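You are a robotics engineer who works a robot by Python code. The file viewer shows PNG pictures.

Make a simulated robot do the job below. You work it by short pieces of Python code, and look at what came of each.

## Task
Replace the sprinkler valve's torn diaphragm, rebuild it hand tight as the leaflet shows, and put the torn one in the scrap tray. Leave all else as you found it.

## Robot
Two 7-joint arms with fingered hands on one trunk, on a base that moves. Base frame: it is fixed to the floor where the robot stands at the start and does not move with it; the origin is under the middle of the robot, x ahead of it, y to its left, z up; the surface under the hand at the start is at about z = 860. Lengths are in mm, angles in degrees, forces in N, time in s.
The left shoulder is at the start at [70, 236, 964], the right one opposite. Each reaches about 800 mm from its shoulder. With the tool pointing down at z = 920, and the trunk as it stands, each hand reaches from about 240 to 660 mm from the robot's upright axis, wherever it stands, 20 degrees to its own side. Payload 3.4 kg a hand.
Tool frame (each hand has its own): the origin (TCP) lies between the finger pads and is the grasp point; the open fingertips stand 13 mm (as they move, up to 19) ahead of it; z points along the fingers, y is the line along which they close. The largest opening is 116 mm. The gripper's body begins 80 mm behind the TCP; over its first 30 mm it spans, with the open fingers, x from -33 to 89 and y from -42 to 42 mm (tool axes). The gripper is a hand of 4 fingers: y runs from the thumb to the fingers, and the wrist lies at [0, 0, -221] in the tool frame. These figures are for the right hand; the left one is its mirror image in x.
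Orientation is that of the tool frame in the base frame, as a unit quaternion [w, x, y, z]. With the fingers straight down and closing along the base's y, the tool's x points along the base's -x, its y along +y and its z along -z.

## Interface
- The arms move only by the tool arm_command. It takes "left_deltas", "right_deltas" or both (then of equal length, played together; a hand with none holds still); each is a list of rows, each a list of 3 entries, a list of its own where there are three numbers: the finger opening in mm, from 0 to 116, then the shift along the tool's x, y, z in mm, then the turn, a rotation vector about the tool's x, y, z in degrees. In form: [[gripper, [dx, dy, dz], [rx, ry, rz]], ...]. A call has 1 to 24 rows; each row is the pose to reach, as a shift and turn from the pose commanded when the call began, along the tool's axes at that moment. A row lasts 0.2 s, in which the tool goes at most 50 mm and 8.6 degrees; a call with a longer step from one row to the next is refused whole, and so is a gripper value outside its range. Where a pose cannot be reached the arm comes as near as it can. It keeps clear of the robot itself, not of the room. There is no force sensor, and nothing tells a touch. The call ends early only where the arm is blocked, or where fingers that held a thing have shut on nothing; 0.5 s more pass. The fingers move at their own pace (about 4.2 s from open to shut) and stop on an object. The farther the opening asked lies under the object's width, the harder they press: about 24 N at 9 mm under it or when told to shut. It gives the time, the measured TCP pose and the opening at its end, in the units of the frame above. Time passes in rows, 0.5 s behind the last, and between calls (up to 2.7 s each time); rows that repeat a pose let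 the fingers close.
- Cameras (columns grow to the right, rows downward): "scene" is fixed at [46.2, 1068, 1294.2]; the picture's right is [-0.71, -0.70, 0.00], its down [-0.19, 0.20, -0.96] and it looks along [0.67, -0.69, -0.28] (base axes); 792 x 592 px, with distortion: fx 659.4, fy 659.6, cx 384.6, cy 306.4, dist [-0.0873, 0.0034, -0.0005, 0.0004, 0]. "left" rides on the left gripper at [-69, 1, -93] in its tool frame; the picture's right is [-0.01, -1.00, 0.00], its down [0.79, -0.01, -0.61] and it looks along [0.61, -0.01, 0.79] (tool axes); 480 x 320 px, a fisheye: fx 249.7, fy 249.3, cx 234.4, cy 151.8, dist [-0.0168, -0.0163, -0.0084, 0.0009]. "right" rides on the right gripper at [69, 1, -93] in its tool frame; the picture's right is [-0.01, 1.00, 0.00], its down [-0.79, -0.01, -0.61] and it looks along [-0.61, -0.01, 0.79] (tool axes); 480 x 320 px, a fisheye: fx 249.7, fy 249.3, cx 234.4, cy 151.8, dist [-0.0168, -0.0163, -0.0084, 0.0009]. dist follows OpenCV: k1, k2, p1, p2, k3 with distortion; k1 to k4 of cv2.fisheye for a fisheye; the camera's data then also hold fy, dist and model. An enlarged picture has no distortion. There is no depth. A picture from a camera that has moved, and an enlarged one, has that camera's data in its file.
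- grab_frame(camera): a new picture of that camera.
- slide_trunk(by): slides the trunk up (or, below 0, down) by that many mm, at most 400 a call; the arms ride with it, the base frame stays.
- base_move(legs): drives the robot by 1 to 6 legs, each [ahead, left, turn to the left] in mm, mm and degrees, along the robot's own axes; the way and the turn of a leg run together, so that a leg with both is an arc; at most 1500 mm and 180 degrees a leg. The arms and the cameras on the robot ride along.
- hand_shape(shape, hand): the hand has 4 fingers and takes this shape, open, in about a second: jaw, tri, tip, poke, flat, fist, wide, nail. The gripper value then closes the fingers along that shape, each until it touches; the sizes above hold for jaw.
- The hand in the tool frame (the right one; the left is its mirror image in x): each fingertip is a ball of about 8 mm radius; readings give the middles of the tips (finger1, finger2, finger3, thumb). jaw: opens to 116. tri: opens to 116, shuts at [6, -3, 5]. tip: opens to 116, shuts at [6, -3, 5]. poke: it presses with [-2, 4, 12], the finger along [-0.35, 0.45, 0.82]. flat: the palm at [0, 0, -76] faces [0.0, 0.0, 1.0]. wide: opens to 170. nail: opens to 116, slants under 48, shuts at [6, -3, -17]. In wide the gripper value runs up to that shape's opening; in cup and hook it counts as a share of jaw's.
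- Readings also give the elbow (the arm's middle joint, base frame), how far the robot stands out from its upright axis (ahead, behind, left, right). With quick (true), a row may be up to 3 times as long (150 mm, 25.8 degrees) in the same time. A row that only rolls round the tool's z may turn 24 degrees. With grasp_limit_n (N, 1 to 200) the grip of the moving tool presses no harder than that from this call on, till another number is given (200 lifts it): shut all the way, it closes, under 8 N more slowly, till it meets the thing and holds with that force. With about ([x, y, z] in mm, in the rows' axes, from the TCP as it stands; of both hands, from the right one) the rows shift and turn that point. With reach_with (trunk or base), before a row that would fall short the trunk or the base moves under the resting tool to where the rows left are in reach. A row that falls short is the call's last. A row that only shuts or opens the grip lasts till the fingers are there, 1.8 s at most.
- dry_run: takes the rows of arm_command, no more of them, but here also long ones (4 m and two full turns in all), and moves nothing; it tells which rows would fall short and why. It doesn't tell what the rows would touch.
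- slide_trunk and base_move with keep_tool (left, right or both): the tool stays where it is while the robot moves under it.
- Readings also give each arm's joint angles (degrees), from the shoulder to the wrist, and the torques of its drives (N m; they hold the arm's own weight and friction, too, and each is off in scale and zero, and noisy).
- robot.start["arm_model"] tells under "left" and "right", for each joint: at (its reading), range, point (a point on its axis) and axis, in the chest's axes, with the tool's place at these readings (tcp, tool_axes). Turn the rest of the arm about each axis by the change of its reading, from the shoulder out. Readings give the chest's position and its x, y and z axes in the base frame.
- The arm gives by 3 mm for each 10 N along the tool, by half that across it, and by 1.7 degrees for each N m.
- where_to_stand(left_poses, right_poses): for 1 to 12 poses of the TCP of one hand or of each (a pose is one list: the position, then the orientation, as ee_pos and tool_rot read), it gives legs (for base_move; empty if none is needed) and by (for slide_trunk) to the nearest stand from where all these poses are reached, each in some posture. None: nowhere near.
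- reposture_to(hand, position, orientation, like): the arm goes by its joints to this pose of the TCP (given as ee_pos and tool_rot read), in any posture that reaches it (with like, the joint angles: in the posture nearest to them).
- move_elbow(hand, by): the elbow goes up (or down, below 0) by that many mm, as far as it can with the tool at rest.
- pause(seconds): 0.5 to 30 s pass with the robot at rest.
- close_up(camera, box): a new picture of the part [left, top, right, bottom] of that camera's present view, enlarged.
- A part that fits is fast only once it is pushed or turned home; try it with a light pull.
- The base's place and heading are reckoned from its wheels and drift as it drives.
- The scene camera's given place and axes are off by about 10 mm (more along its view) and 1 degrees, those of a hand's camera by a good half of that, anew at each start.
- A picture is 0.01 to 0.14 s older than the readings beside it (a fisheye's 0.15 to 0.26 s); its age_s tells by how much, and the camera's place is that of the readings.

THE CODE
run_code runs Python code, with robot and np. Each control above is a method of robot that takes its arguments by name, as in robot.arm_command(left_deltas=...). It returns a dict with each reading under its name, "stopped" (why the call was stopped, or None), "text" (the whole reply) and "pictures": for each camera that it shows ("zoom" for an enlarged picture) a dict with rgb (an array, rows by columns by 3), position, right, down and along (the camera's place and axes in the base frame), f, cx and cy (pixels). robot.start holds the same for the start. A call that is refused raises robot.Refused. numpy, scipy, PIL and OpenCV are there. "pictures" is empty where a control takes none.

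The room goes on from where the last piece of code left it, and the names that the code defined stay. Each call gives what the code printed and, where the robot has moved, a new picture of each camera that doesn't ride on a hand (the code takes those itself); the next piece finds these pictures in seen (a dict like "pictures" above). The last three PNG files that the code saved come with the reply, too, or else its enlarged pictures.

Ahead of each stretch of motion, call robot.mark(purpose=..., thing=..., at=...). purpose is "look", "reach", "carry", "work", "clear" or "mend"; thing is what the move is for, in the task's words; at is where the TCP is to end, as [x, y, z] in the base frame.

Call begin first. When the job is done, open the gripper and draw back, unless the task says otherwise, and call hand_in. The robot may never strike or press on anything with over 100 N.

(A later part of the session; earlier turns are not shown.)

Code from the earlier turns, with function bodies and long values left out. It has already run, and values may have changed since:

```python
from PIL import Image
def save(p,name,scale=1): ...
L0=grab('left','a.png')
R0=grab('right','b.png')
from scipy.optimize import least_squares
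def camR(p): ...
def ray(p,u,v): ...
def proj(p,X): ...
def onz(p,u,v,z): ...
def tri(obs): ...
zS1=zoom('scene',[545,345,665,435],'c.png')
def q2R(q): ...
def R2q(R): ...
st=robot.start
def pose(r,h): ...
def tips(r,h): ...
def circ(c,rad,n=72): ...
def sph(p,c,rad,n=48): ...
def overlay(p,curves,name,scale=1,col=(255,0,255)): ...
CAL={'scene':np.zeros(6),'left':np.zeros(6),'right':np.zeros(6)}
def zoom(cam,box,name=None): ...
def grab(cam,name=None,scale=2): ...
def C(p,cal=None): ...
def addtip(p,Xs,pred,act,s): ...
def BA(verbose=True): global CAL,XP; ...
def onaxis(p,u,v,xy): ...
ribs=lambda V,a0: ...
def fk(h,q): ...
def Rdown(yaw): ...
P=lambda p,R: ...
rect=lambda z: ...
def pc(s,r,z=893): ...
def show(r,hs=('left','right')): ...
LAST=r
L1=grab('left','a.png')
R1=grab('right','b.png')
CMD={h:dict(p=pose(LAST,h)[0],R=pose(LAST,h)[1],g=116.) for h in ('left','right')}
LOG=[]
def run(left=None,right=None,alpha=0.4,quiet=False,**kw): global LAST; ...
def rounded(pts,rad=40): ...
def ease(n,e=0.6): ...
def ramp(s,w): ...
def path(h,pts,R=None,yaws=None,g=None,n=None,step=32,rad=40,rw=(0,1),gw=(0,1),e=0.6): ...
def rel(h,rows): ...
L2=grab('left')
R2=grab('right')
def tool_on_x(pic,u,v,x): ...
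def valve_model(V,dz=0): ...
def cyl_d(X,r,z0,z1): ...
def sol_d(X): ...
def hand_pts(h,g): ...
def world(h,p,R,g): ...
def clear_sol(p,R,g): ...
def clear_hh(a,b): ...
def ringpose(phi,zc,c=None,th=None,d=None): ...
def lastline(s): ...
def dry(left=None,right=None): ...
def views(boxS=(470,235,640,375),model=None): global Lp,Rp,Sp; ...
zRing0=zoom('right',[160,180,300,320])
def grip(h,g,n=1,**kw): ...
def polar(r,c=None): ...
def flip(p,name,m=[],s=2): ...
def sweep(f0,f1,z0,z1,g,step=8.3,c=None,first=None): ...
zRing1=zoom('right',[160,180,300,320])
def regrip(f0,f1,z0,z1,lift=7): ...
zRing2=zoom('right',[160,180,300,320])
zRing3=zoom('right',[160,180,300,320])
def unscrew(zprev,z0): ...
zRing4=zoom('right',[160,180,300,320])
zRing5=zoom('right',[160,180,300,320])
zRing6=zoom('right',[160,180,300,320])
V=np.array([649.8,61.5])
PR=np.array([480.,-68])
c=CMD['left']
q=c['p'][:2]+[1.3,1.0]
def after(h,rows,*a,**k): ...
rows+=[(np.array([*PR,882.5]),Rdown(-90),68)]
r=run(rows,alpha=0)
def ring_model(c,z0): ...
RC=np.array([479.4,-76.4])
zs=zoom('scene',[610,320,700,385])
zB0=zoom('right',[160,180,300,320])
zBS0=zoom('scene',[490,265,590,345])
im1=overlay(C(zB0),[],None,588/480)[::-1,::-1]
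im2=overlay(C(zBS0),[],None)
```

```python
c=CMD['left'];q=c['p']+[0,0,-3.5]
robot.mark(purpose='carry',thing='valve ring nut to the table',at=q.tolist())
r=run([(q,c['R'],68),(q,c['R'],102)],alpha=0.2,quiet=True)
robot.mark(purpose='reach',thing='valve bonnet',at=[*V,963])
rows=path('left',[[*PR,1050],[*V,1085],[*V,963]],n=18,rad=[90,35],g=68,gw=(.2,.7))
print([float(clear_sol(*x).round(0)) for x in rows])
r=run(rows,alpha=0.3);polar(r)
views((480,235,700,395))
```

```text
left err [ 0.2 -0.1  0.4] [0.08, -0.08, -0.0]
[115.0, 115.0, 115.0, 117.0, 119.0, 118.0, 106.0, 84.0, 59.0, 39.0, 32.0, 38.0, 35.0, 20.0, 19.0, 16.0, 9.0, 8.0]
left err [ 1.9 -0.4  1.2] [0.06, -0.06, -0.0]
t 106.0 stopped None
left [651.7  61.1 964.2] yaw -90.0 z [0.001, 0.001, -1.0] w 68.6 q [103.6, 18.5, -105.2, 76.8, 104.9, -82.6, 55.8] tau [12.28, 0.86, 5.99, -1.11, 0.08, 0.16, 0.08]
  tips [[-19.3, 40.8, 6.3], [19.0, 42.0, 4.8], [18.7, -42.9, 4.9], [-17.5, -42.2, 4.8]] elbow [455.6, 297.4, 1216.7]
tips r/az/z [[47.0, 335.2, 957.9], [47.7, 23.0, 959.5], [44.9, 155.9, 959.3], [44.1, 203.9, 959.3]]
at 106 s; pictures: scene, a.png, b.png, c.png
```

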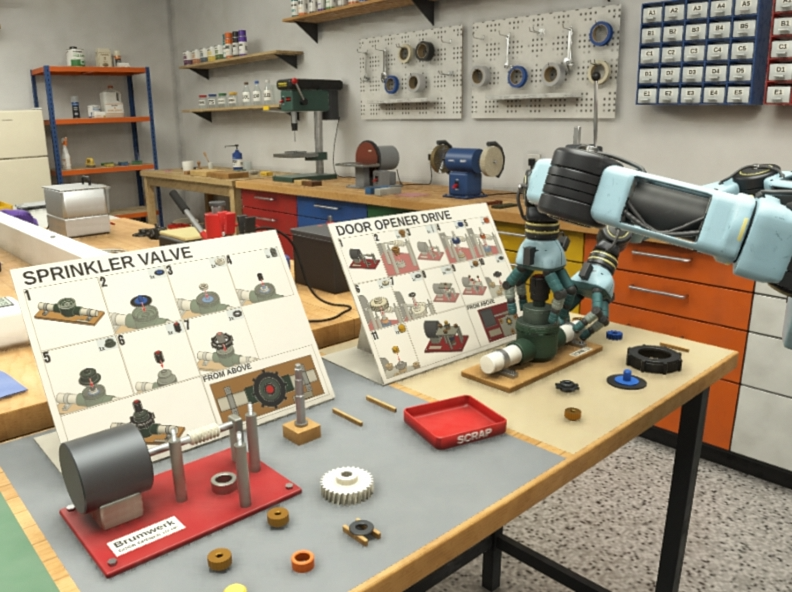

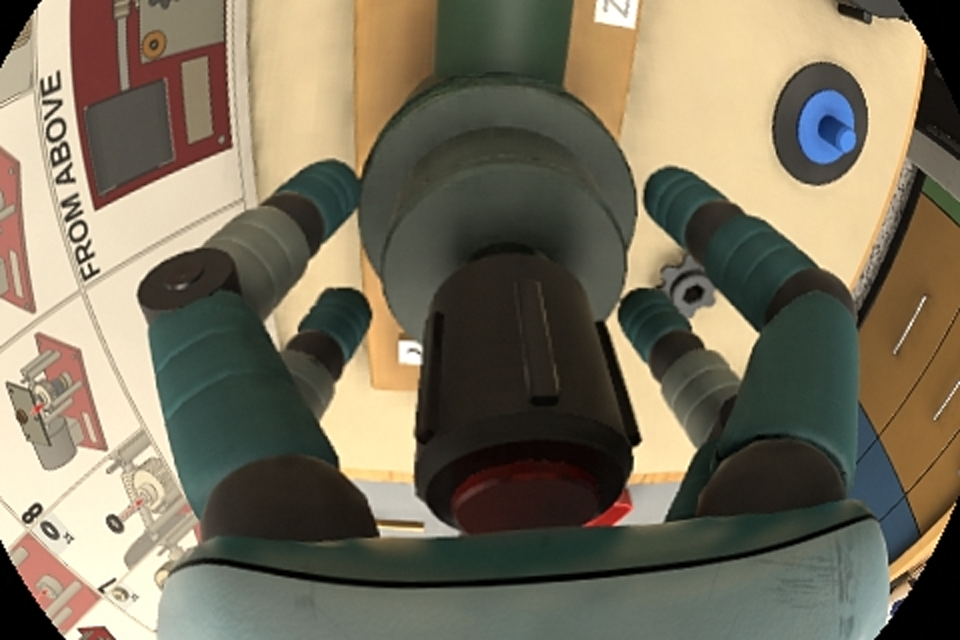

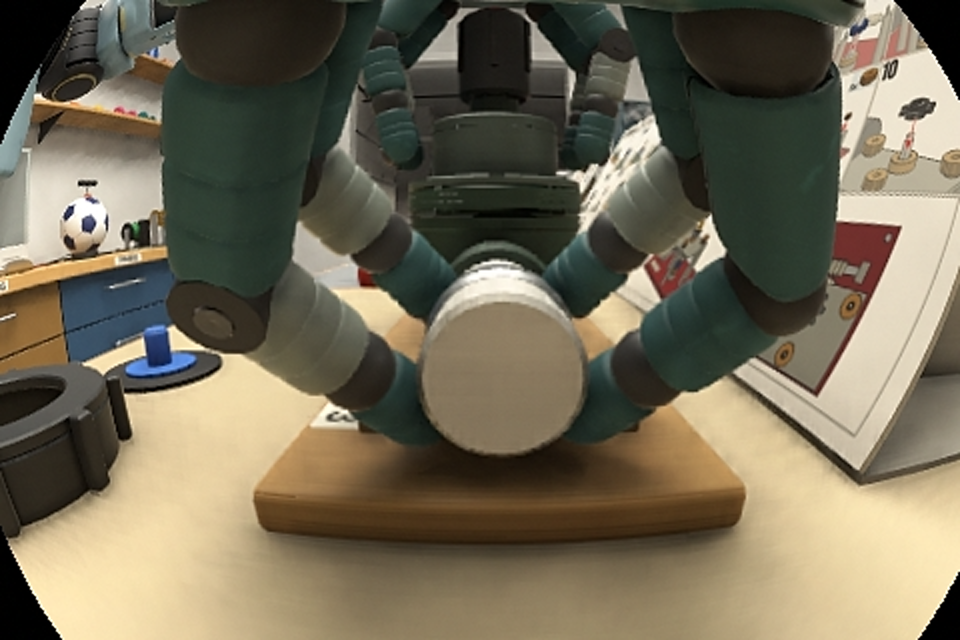

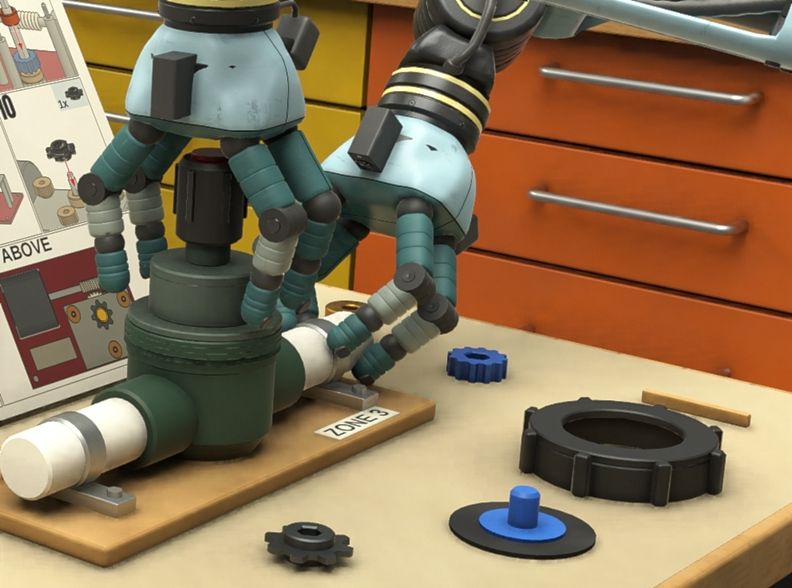

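```python
from scipy.ndimage import map_coordinates, gaussian_filter
def fitcirc(p,c,rad,free='xy',arcs=None,win=8,iters=3,verbose=True,minq=0.35):
    q=C(p);im=np.stack([gaussian_filter(np.array(p['rgb'],float)[...,k],0.9) for k in range(3)],-1)
    im=np.sqrt(im)
    x=np.array([*c,rad],float);idx=['xyzr'.index(k) for k in free]
    A=np.radians(np.concatenate([np.arange(a,b,3.) for a,b in (arcs or [(0,360)])]))
    def pts(x,A,dr=0): return proj(q,np.c_[x[0]+(x[3]+dr)*np.cos(A),x[1]+(x[3]+dr)*np.sin(A),np.full(len(A),x[2])])
    for it in range(iters):
        w=max(2.5,win/(1+it));U=pts(x,A);T=pts(x,A+1e-3)-U;N=np.c_[T[:,1],-T[:,0]];N/=np.linalg.norm(N,axis=1)[:,None]
        s=np.arange(-w,w+.01,.25);G=U[:,None]+N[:,None]*s[None,:,None]
        v=np.stack([map_coordinates(im[...,k],[G[...,1],G[...,0]],order=1,mode='nearest') for k in range(3)],-1)
        g=np.linalg.norm(np.gradient(gaussian_filter(v,(0,2,0)),axis=1),axis=2);j=g.argmax(1);m=g.max(1)
        ok=(j>0)&(j<len(s)-1)&(m>minq*np.median(m));E=G[np.arange(len(A)),j]
        def res(y):
            z=x.copy();z[idx]=y;return ((pts(z,A[ok])-E[ok])*N[ok]).sum(1)
        sol=least_squares(res,x[idx],loss='cauchy',f_scale=0.7);x[idx]=sol.x
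    if verbose: print('fit',x.round(2).tolist(),'n',int(ok.sum()),'/',len(A),'med res %.2f'%np.median(abs(sol.fun)))
    return x
def bonnet_model(c,z0=940): return [circ([c[0],c[1],z0+z],r) for z,r in [(3,39.5),(3,29),(29,29),(90.5,11),(84,17)]]
zl=zoom('left',[160,25,340,205]);zr=zoom('right',[160,180,300,320])
f=fitcirc(zl,[*V,942.5],39.5,'xyr',arcs=[(-60,5),(175,240)],win=10)
overlay(C(zl),[circ(f[:3],f[3])]+bonnet_model(f)[1:3],'a.png',2)
flip(zr,'b.png',bonnet_model(V)[:3]+[sph(C(zr),c,8) for c in tips(LAST,'left')])
print(pose(LAST,'left')[0])
```

```text
fit [648.01, 62.76, 942.5, 39.75] n 36 / 44 med res 0.45
[651.7  61.1 964.2]
at 106 s; pictures: a.png, b.png
```

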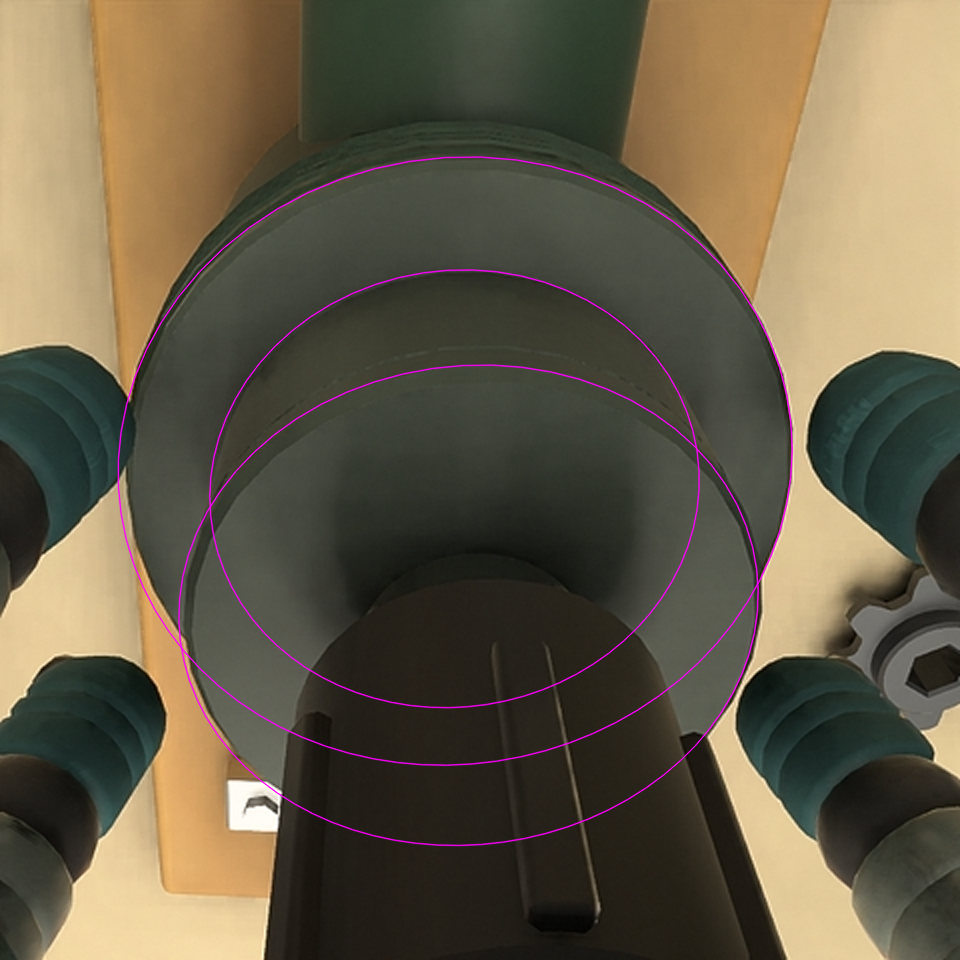

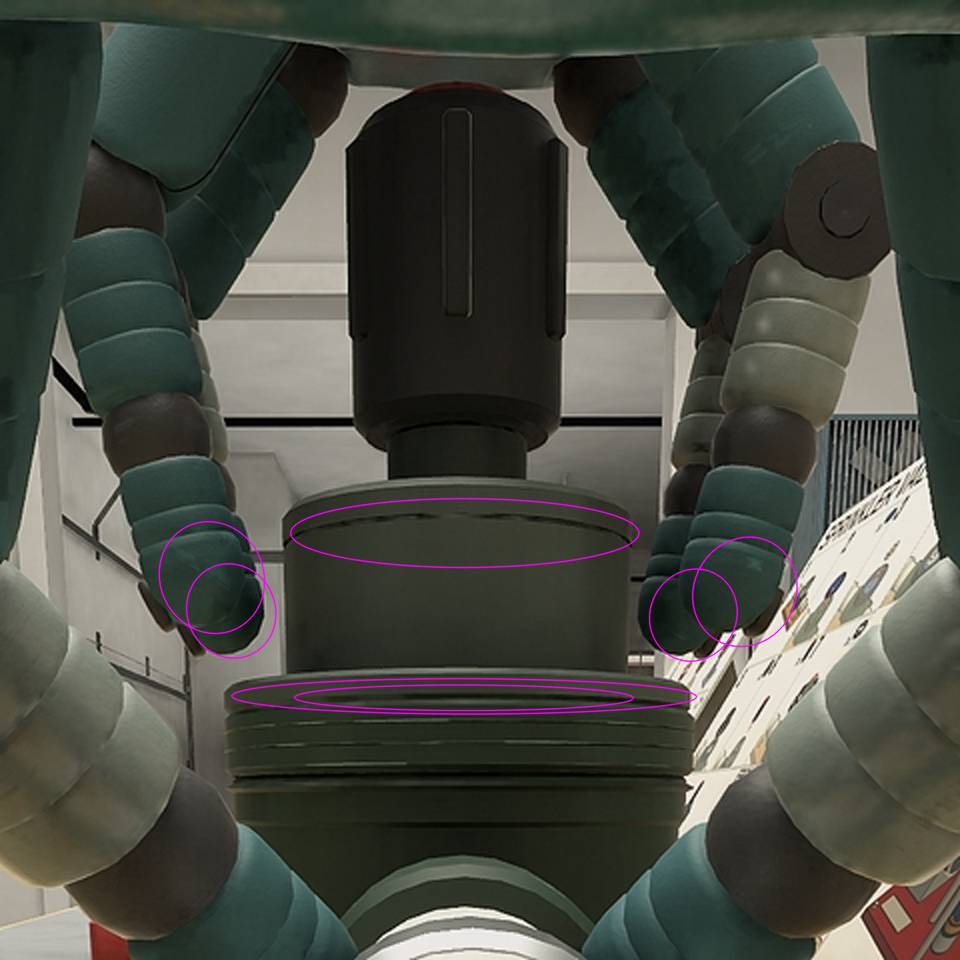

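```python
p,R=pose(LAST,'left')
print(R.T@(zl['position']-p),(R.T@camR(zl)).round(4).tolist())
p0,R0_=pose(st,'left');print(R0_.T@(L0['position']-p0),(R0_.T@camR(L0)).round(4).tolist())
rr=robot.grab_frame(camera='left');print([k for k in rr]);print(rr['text'][:900])
zl2=zoom('left',[110,50,390,220]);overlay(C(zl2),[sph(C(zl2),c,8) for c in tips(LAST,'left')]+[np.array([[0,0,z] for z in (-60,25)])@R.T+p],'a.png',2)
```

```text
[-67.7  -0.8 -92.2] [[-0.0104, 0.7958, 0.6056], [-1.0, -0.0065, -0.0085], [-0.0028, -0.6057, 0.7957]]
[-69.8   2.1 -91.5] [[-0.0085, 0.7943, 0.6074], [-1.0, -0.0074, -0.0043], [0.001, -0.6074, 0.7943]]
['stopped', 'text', 'taken', 'pictures']
taken
at 106 s; pictures: a.png
```

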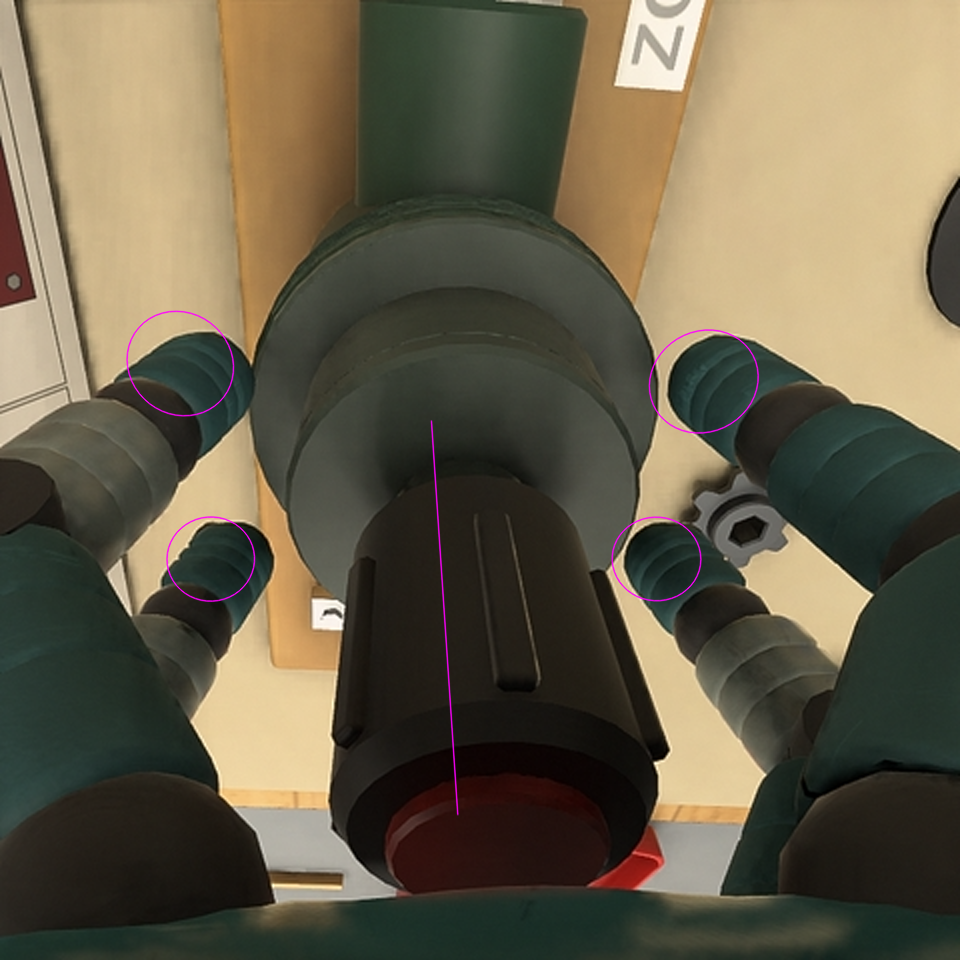

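```python
for z in (zRing0,zRing1,zRing2,zRing3,zRing4,zRing5,zRing6,zB0,zr): print(z['position'],z['along'].round(4).tolist())
for n,z in dict(L0=L0,L1=L1,L2=L2,zl=zl).items(): print(n,z['position'],camR(z).round(4).tolist())
for n,z in dict(R0=R0,R1=R1,R2=R2).items(): print(n,z['position'],camR(z).round(4).tolist())
print(CMD['left'])
```

```text
[ 637.5 -174.1  929.2] [0.0566, 0.9684, -0.2428]
[ 636.9 -172.7  928.2] [0.0577, 0.9697, -0.2377]
[ 636.4 -173.5  928.1] [0.0572, 0.9699, -0.2367]
[ 636.  -173.9  927.8] [0.0572, 0.9711, -0.2315]
[ 636.  -173.9  927.8] [0.0575, 0.9713, -0.231]
[ 636.  -173.9  927.8] [0.0567, 0.9715, -0.2303]
[ 635.9 -174.   928.1] [0.0581, 0.9709, -0.2324]
[ 636.4 -173.6  927.7] [0.0602, 0.9708, -0.2323]
[ 636.4 -173.6  927.8] [0.06, 0.9708, -0.2326]
L0 [ 519.5  292.2 1190.7] [[0.0085, -0.7931, -0.609], [-1.0, -0.0062, -0.0059], [0.001, 0.609, -0.7931]]
L1 [ 639.4  289.4 1191.4] [[0.0052, -0.7933, -0.6089], [-1.0, -0.0034, -0.0041], [0.0012, 0.6089, -0.7933]]
L2 [ 657.3  130.4 1096.9] [[0.9945, -0.0794, -0.0671], [-0.1037, -0.7918, -0.6019], [-0.0054, 0.6056, -0.7957]]
zl [ 650.8   -6.7 1056.3] [[-1.0, -0.0074, -0.0074], [-0.0104, 0.7949, 0.6067], [0.0014, 0.6068, -0.7949]]
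R0 [ 393.1 -165.1 1216.8] [[0.0094, 0.7938, 0.608], [1.0, -0.008, -0.005], [0.0009, 0.608, -0.794]]
R1 [ 513.2 -166.5 1218.2] [[0.0136, 0.7955, 0.6058], [0.9999, -0.0104, -0.0087], [-0.0006, 0.6059, -0.7955]]
R2 [ 636.3 -173.3  994.5] [[-0.998, 0.0278, 0.0555], [0.0621, 0.4633, 0.8841], [-0.0012, 0.8857, -0.4642]]
{'p': array([650.4,  61.4, 963.4]), 'R': array([[-0.,  1.,  0.],
       [ 1., -0.,  0.],
       [ 0.,  0., -1.]]), 'g': np.float64(68.0)}
at 106 s; pictures: none, as the robot has not moved
```

```python
p0,R0_=pose(st,'left');q=C(L0);CT=(R0_.T@(q['position']-p0),R0_.T@camR(q));print(CT[0],CT[1].round(4).tolist())
CAL['done']=np.zeros(6)
def att(pic,po=None):
    p,R=po or (CMD['left']['p'],CMD['left']['R']);q=dict(pic);q['cam']='done';q['tcp']=(np.array(p),np.array(R))
    q['position']=p+R@CT[0];q['right'],q['down'],q['along']=(R@CT[1]).T;return q
def lz(box): return att(zoom('left',box))
# mean offset of readings from the commanded chain so far
print(np.array([l[3]-l[1] for l in LOG if l[0]=='left']).mean(0))
CMD['left']['p']=np.array([650.2,61.5,963.1])
zl2=lz([110,50,390,220]);p,R=zl2['tcp']
nt=np.array([[x,y,5] for x in (-19,19) for y in (-42,42)])@R.T+p
overlay(zl2,[sph(zl2,c,8) for c in nt],'a.png',2)
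zl=lz([160,25,340,205])
f=fitcirc(zl,[*V,942],39.5,'xyr',arcs=[(-30,10),(170,215)],win=10)
f2=fitcirc(zl,[*f[:2],969],29,'xyz',arcs=[(-40,10),(170,220)],win=5)
overlay(zl,[circ(f[:3],f[3])]+bonnet_model(f)[1:],'b.png',2)
```

```text
[-66.2   8.6 -98.4] [[-0.008, 0.7918, 0.6107], [-1.0, -0.0043, -0.0075], [-0.0033, -0.6107, 0.7918]]
[ 0.6  0.1 -1.3]
fit [649.58, 60.36, 942.0, 38.83] n 24 / 29 med res 0.26
fit [649.41, 61.35, 967.04, 29.0] n 31 / 34 med res 0.20
at 106 s; pictures: a.png, b.png
```

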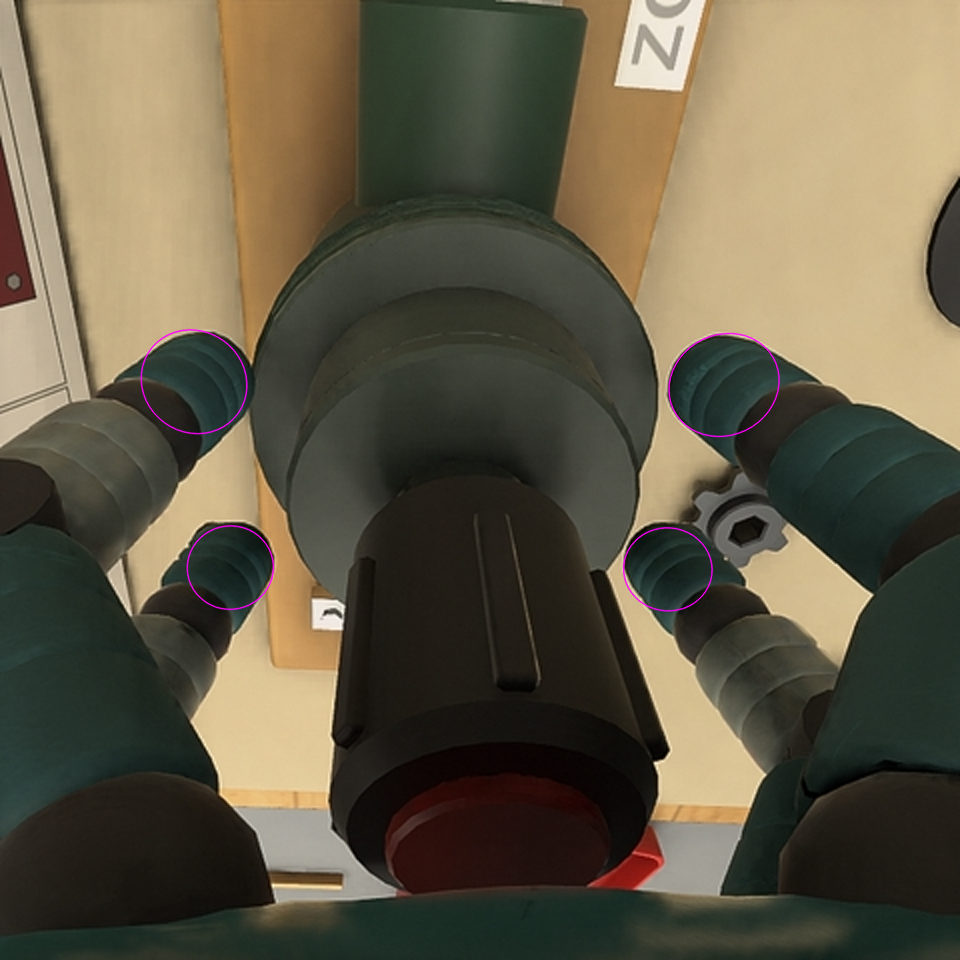

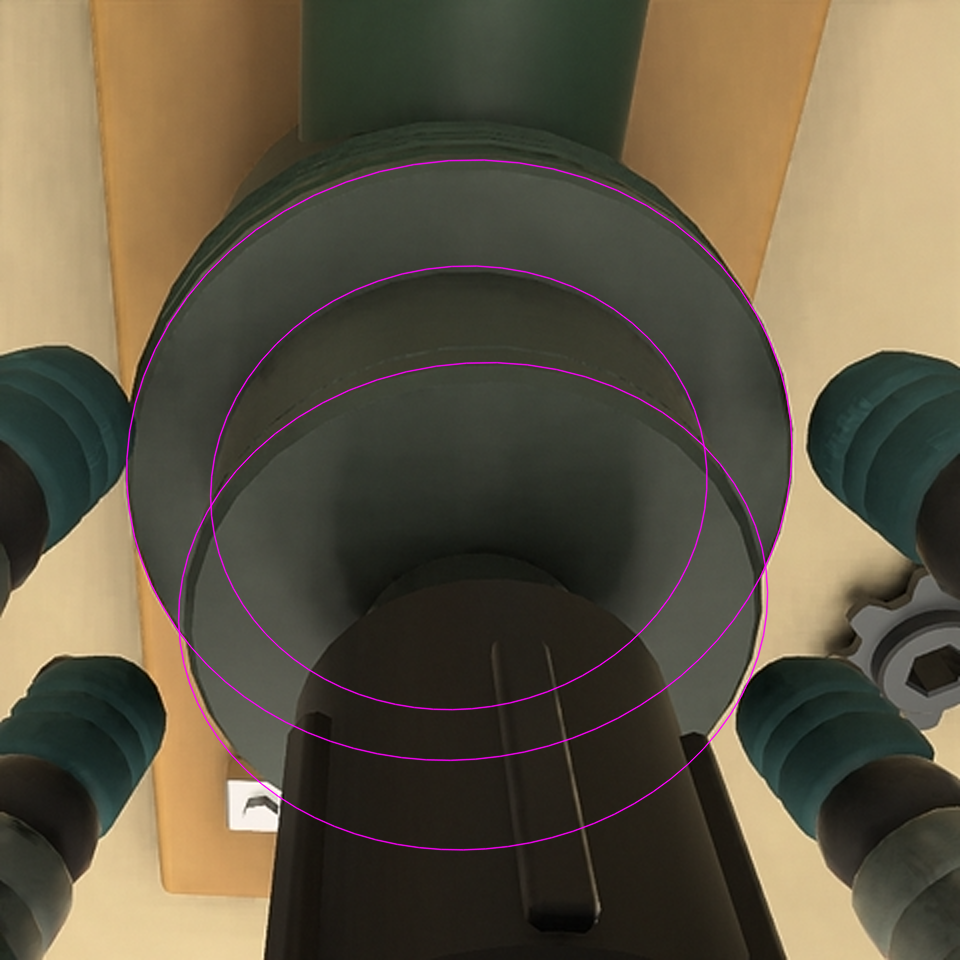

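```python
V=np.array([649.7,61.3])
robot.mark(purpose='reach',thing='valve bonnet',at=[*V,963])
r=grip('left',38);polar(r)
refB=lz([160,25,340,205]);refBr=zoom('right',[160,180,300,320])
if not r['stopped'] and 41<r['left_gripper_width']<50:
    robot.mark(purpose='carry',thing='valve bonnet',at=[*V,1008])
    c=CMD['left']
    r=run([(np.array([*c['p'][:2],z]),c['R'],38) for z in (966,972,982,995,1008)],alpha=0.1)
views();flip(zoom('right',[160,180,300,320]),'b.png')
```

```text
left err [ 1.5 -0.6  0.7] [0.05, -0.05, -0.0]
t 107.3 stopped None
left [651.7  60.9 963.8] yaw -90.0 z [0.001, 0.001, -1.0] w 42.6 q [103.6, 18.5, -105.2, 76.8, 104.9, -82.5, 55.8] tau [13.5, 0.94, 6.58, -1.43, 0.14, 0.08, 0.08]
  tips [[-19.5, 28.8, 4.6], [18.7, 28.4, 4.4], [19.2, -28.7, 3.7], [-18.5, -27.1, 3.4]] elbow [455.6, 297.4, 1216.7]
tips r/az/z [[36.7, 327.1, 959.2], [35.5, 31.1, 959.5], [32.7, 144.8, 960.1], [31.4, 217.0, 960.3]]
left err [ 0.   1.3 -0.6] [0.05, -0.05, -0.0]
t 108.9 stopped None
left [ 650.2   62.8 1007.4] yaw -90.0 z [0.001, 0.001, -1.0] w 42.4 q [106.9, 18.6, -102.0, 75.4, 106.8, -87.7, 55.0] tau [13.49, 0.43, 6.47, -1.87, 0.13, 0.02, 0.06]
  tips [[-19.5, 28.8, 4.6], [18.7, 28.4, 4.4], [19.2, -28.7, 3.7], [-18.6, -28.0, 3.7]] elbow [447.9, 299.7, 1236.0]
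at 109 s; pictures: scene, a.png, c.png, b.png
```

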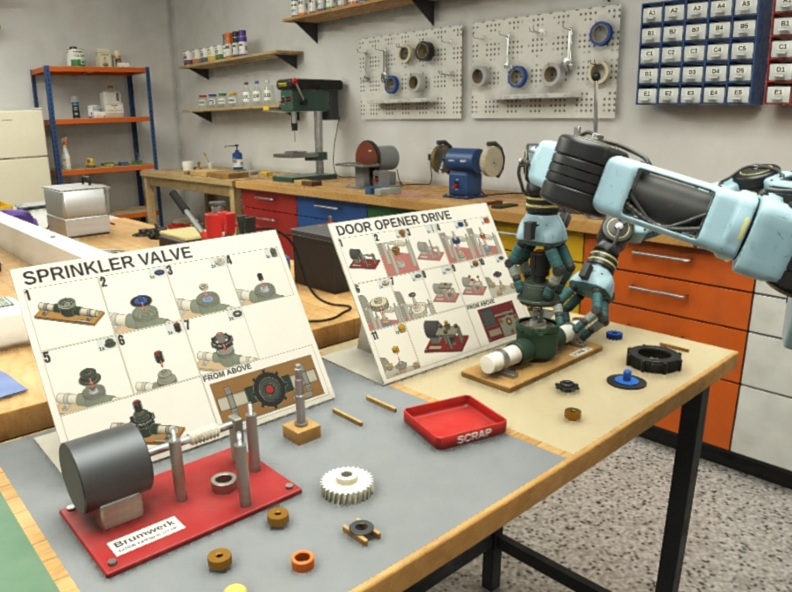

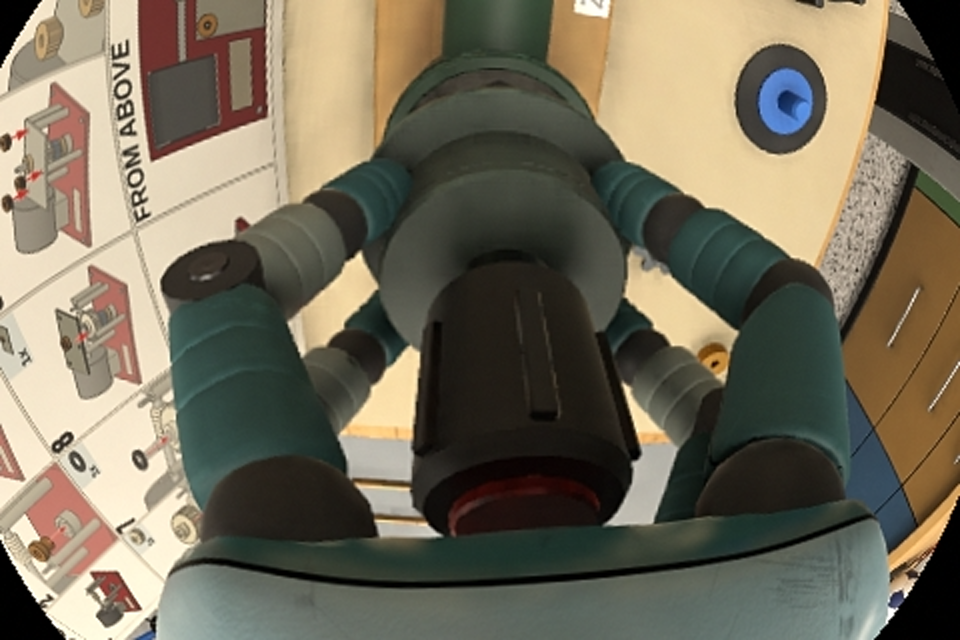

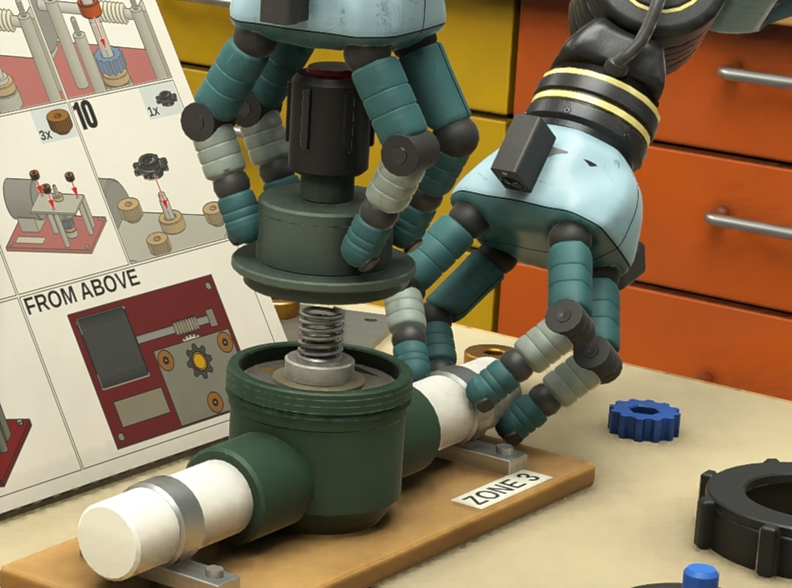

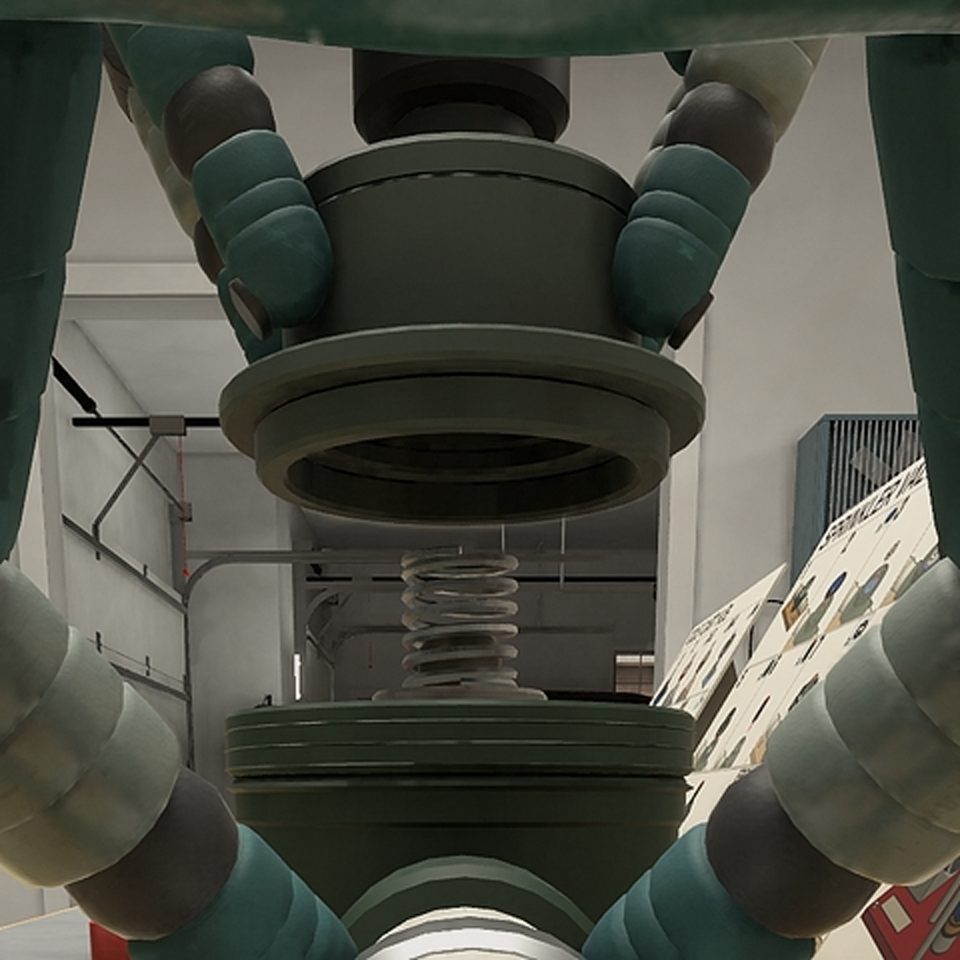

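```python
refB45=lz([160,25,340,205]);refB45r=zoom('right',[160,180,300,320]);refB45s=zoom('scene',[490,265,590,345])
PB=np.array([462.,142])
robot.mark(purpose='carry',thing='valve bonnet to the table',at=[*PB,889])
rows=path('left',[[610,78,1016],[*PB,990],[*PB,895]],n=13,rad=[30,70])+[(np.array([*PB,889]),Rdown(-90),38)]
r=run(rows,alpha=0.1)
views((550,330,660,420));Image.fromarray(overlay(C(zoom('scene',[505,295,575,345])),[],None)).save('b.png')
```

```text
left err [-1.   1.4  0.6] [0.0, 0.0, -0.0]
t 112.3 stopped None
left [461.  143.4 889.6] yaw -90.0 z [0.0, 0.0, -1.0] w 42.3 q [103.6, 49.6, -114.1, 132.2, 87.3, -74.0, 81.3] tau [7.79, 0.26, 5.21, 0.06, 0.08, 0.12, 0.05]
  tips [[-19.5, 28.8, 4.6], [18.7, 28.4, 4.4], [19.2, -28.7, 3.7], [-18.6, -28.0, 3.7]] elbow [385.3, 424.2, 1196.8]
at 112 s; pictures: scene, a.png, c.png, b.png
```

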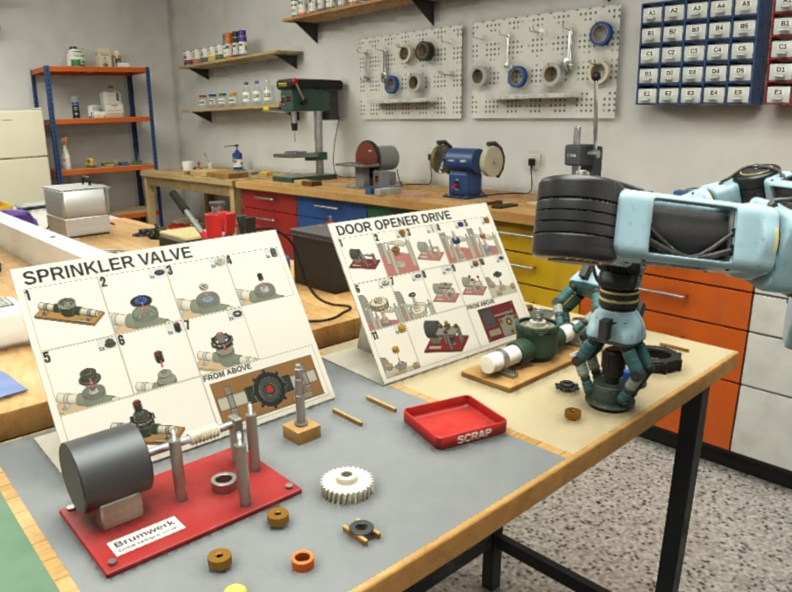

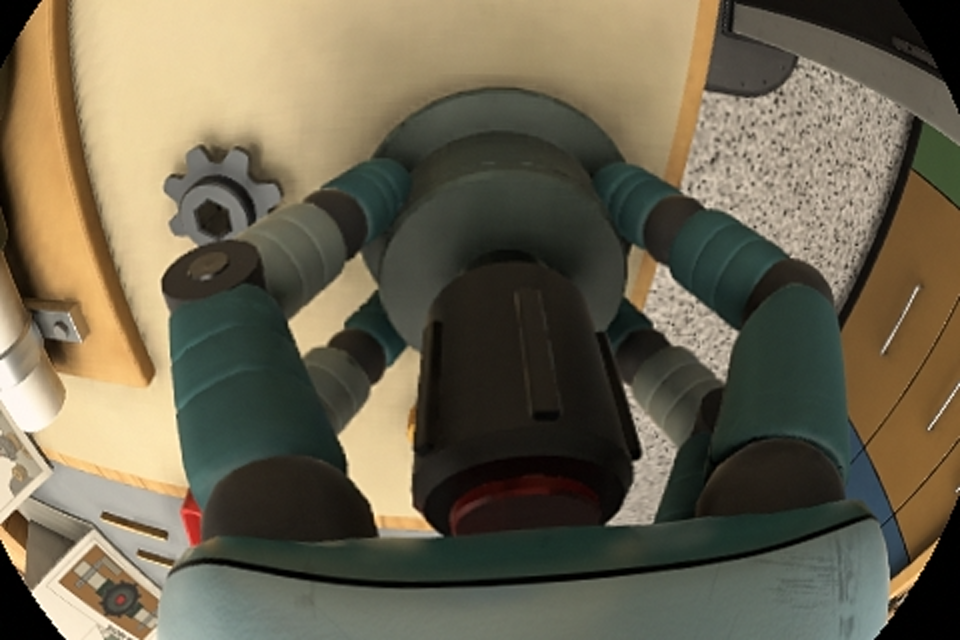

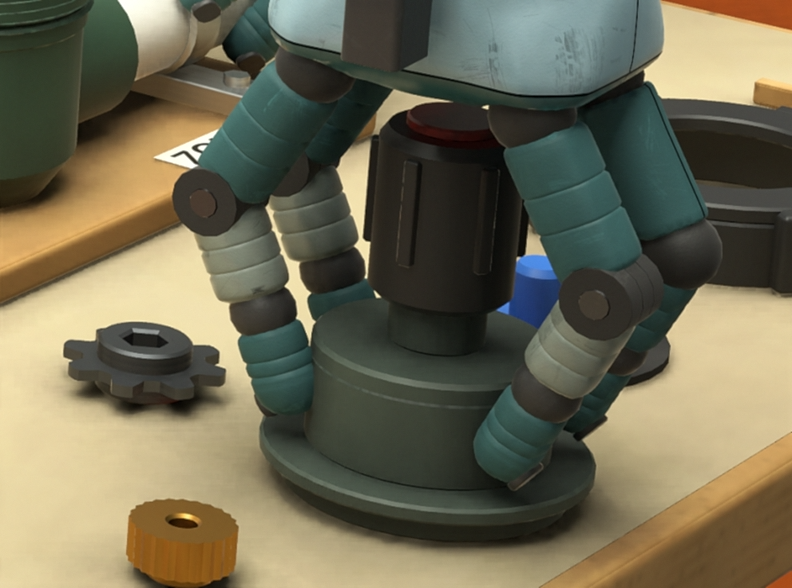

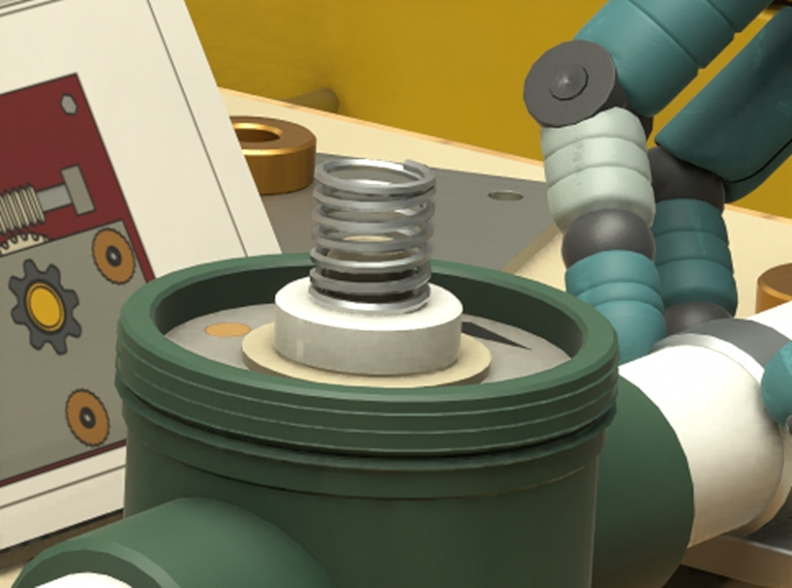

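```python
zI=zoom('scene',[505,295,575,345])
for n,uv in dict(rimL=(118,330),rimR=(619,345),inL=(150,319),inR=(586,333),wL=(274,297),wR=(463,303),wbL=(274,344),wbR=(461,349),pL=(242,347),pR=(492,354),sTL=(313,172),sTR=(437,178),sBL=(308,292),sBR=(431,297),stL=(338,243),stR=(408,245)).items():
    X=onaxis(C(zI),*uv,V);print(n,X,np.hypot(*(X[:2]-V)).round(1))
def inner(V): return [circ([*V,z],r) for z,r in [(938,34.5),(941.5,15),(933.5,15),(933.5,20),(963,9.7)]]
overlay(C(zI),inner(V),'a.png')
overlay(C(Sp),[circ([*PB,860],33),circ([*PB,869],39.3),circ([*XP['knob'][:2],860],9)],'b.png')
overlay(C(zS1),[circ([*XP['stem'][:2],z],r) for z,r in [(860,33.5),(862,33.5),(864.5,20),(880.5,7),(882.5,5)]],'c.png')
```

```text
rimL [682.8  82.7 934.6] 39.5
rimR [614.2  41.7 937.1] 40.5
inL [678.7  79.8 936.7] 34.4
inR [619.   44.1 938.7] 35.2
wL [662.1  69.  941.5] 14.6
wR [636.3  53.5 942.3] 15.5
wbL [661.8  68.8 933.4] 14.2
wbR [636.2  53.4 934.5] 15.7
pL [666.1  71.5 932.6] 19.3
pR [631.8  51.  934. ] 20.6
sTL [657.8  66.2 963.2] 9.4
sTR [640.9  56.1 963.3] 10.3
sBL [657.6  66.1 942.6] 9.2
sBR [640.7  56.  943. ] 10.4
stL [653.8  63.8 951.3] 4.8
stR [644.3  58.1 951.6] 6.3
at 112 s; pictures: a.png, b.png, c.png
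```

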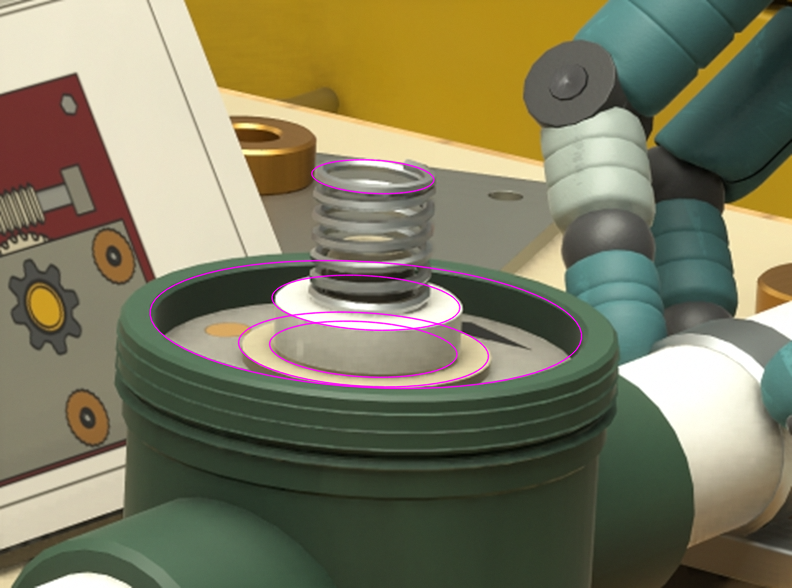

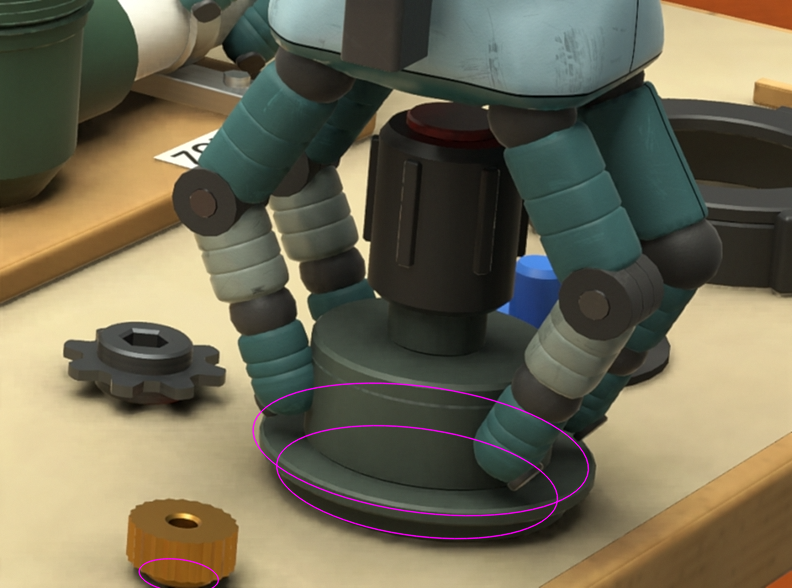

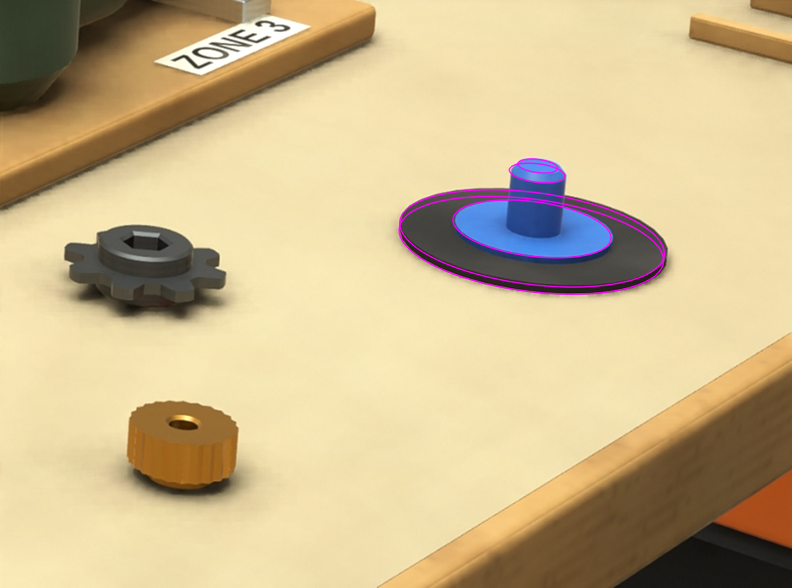

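```python
refBtab=lz([160,25,340,205])
robot.mark(purpose='clear',thing='valve bonnet',at=[500,126,1005])
c=CMD['left'];rows=after('left',[(c['p'],c['R'],62)],[[*PB,1000],[500,126,1005]],n=6,rad=25,g=92)
r=run(rows,alpha=0.1,quiet=True)
robot.mark(purpose='reach',thing='spring',at=[*V,990])
r=robot.hand_shape(shape='tri',hand='left');LAST=r;CMD['left']['g']=116.;show(r,['left'])
views((520,210,660,340))
```

```text
left err [-1.   0.4 -1.1] [0.0, 0.0, -0.08]
t 115.9 stopped None
left [ 499.   126.5 1003.8] yaw -90.1 z [0.0, 0.0, -1.0] w 116.2 q [113.8, 45.7, -102.3, 122.3, 106.4, -85.5, 74.3] tau [8.68, -0.19, 5.78, -1.52, 0.14, 0.05, 0.08]
  tips [[-18.3, 66.5, 4.4], [19.0, 66.3, 5.0], [18.8, -65.8, 4.5], [-19.3, -65.9, 5.6]] elbow [387.0, 411.6, 1242.1]
at 116 s; pictures: scene, a.png, b.png, c.png
```

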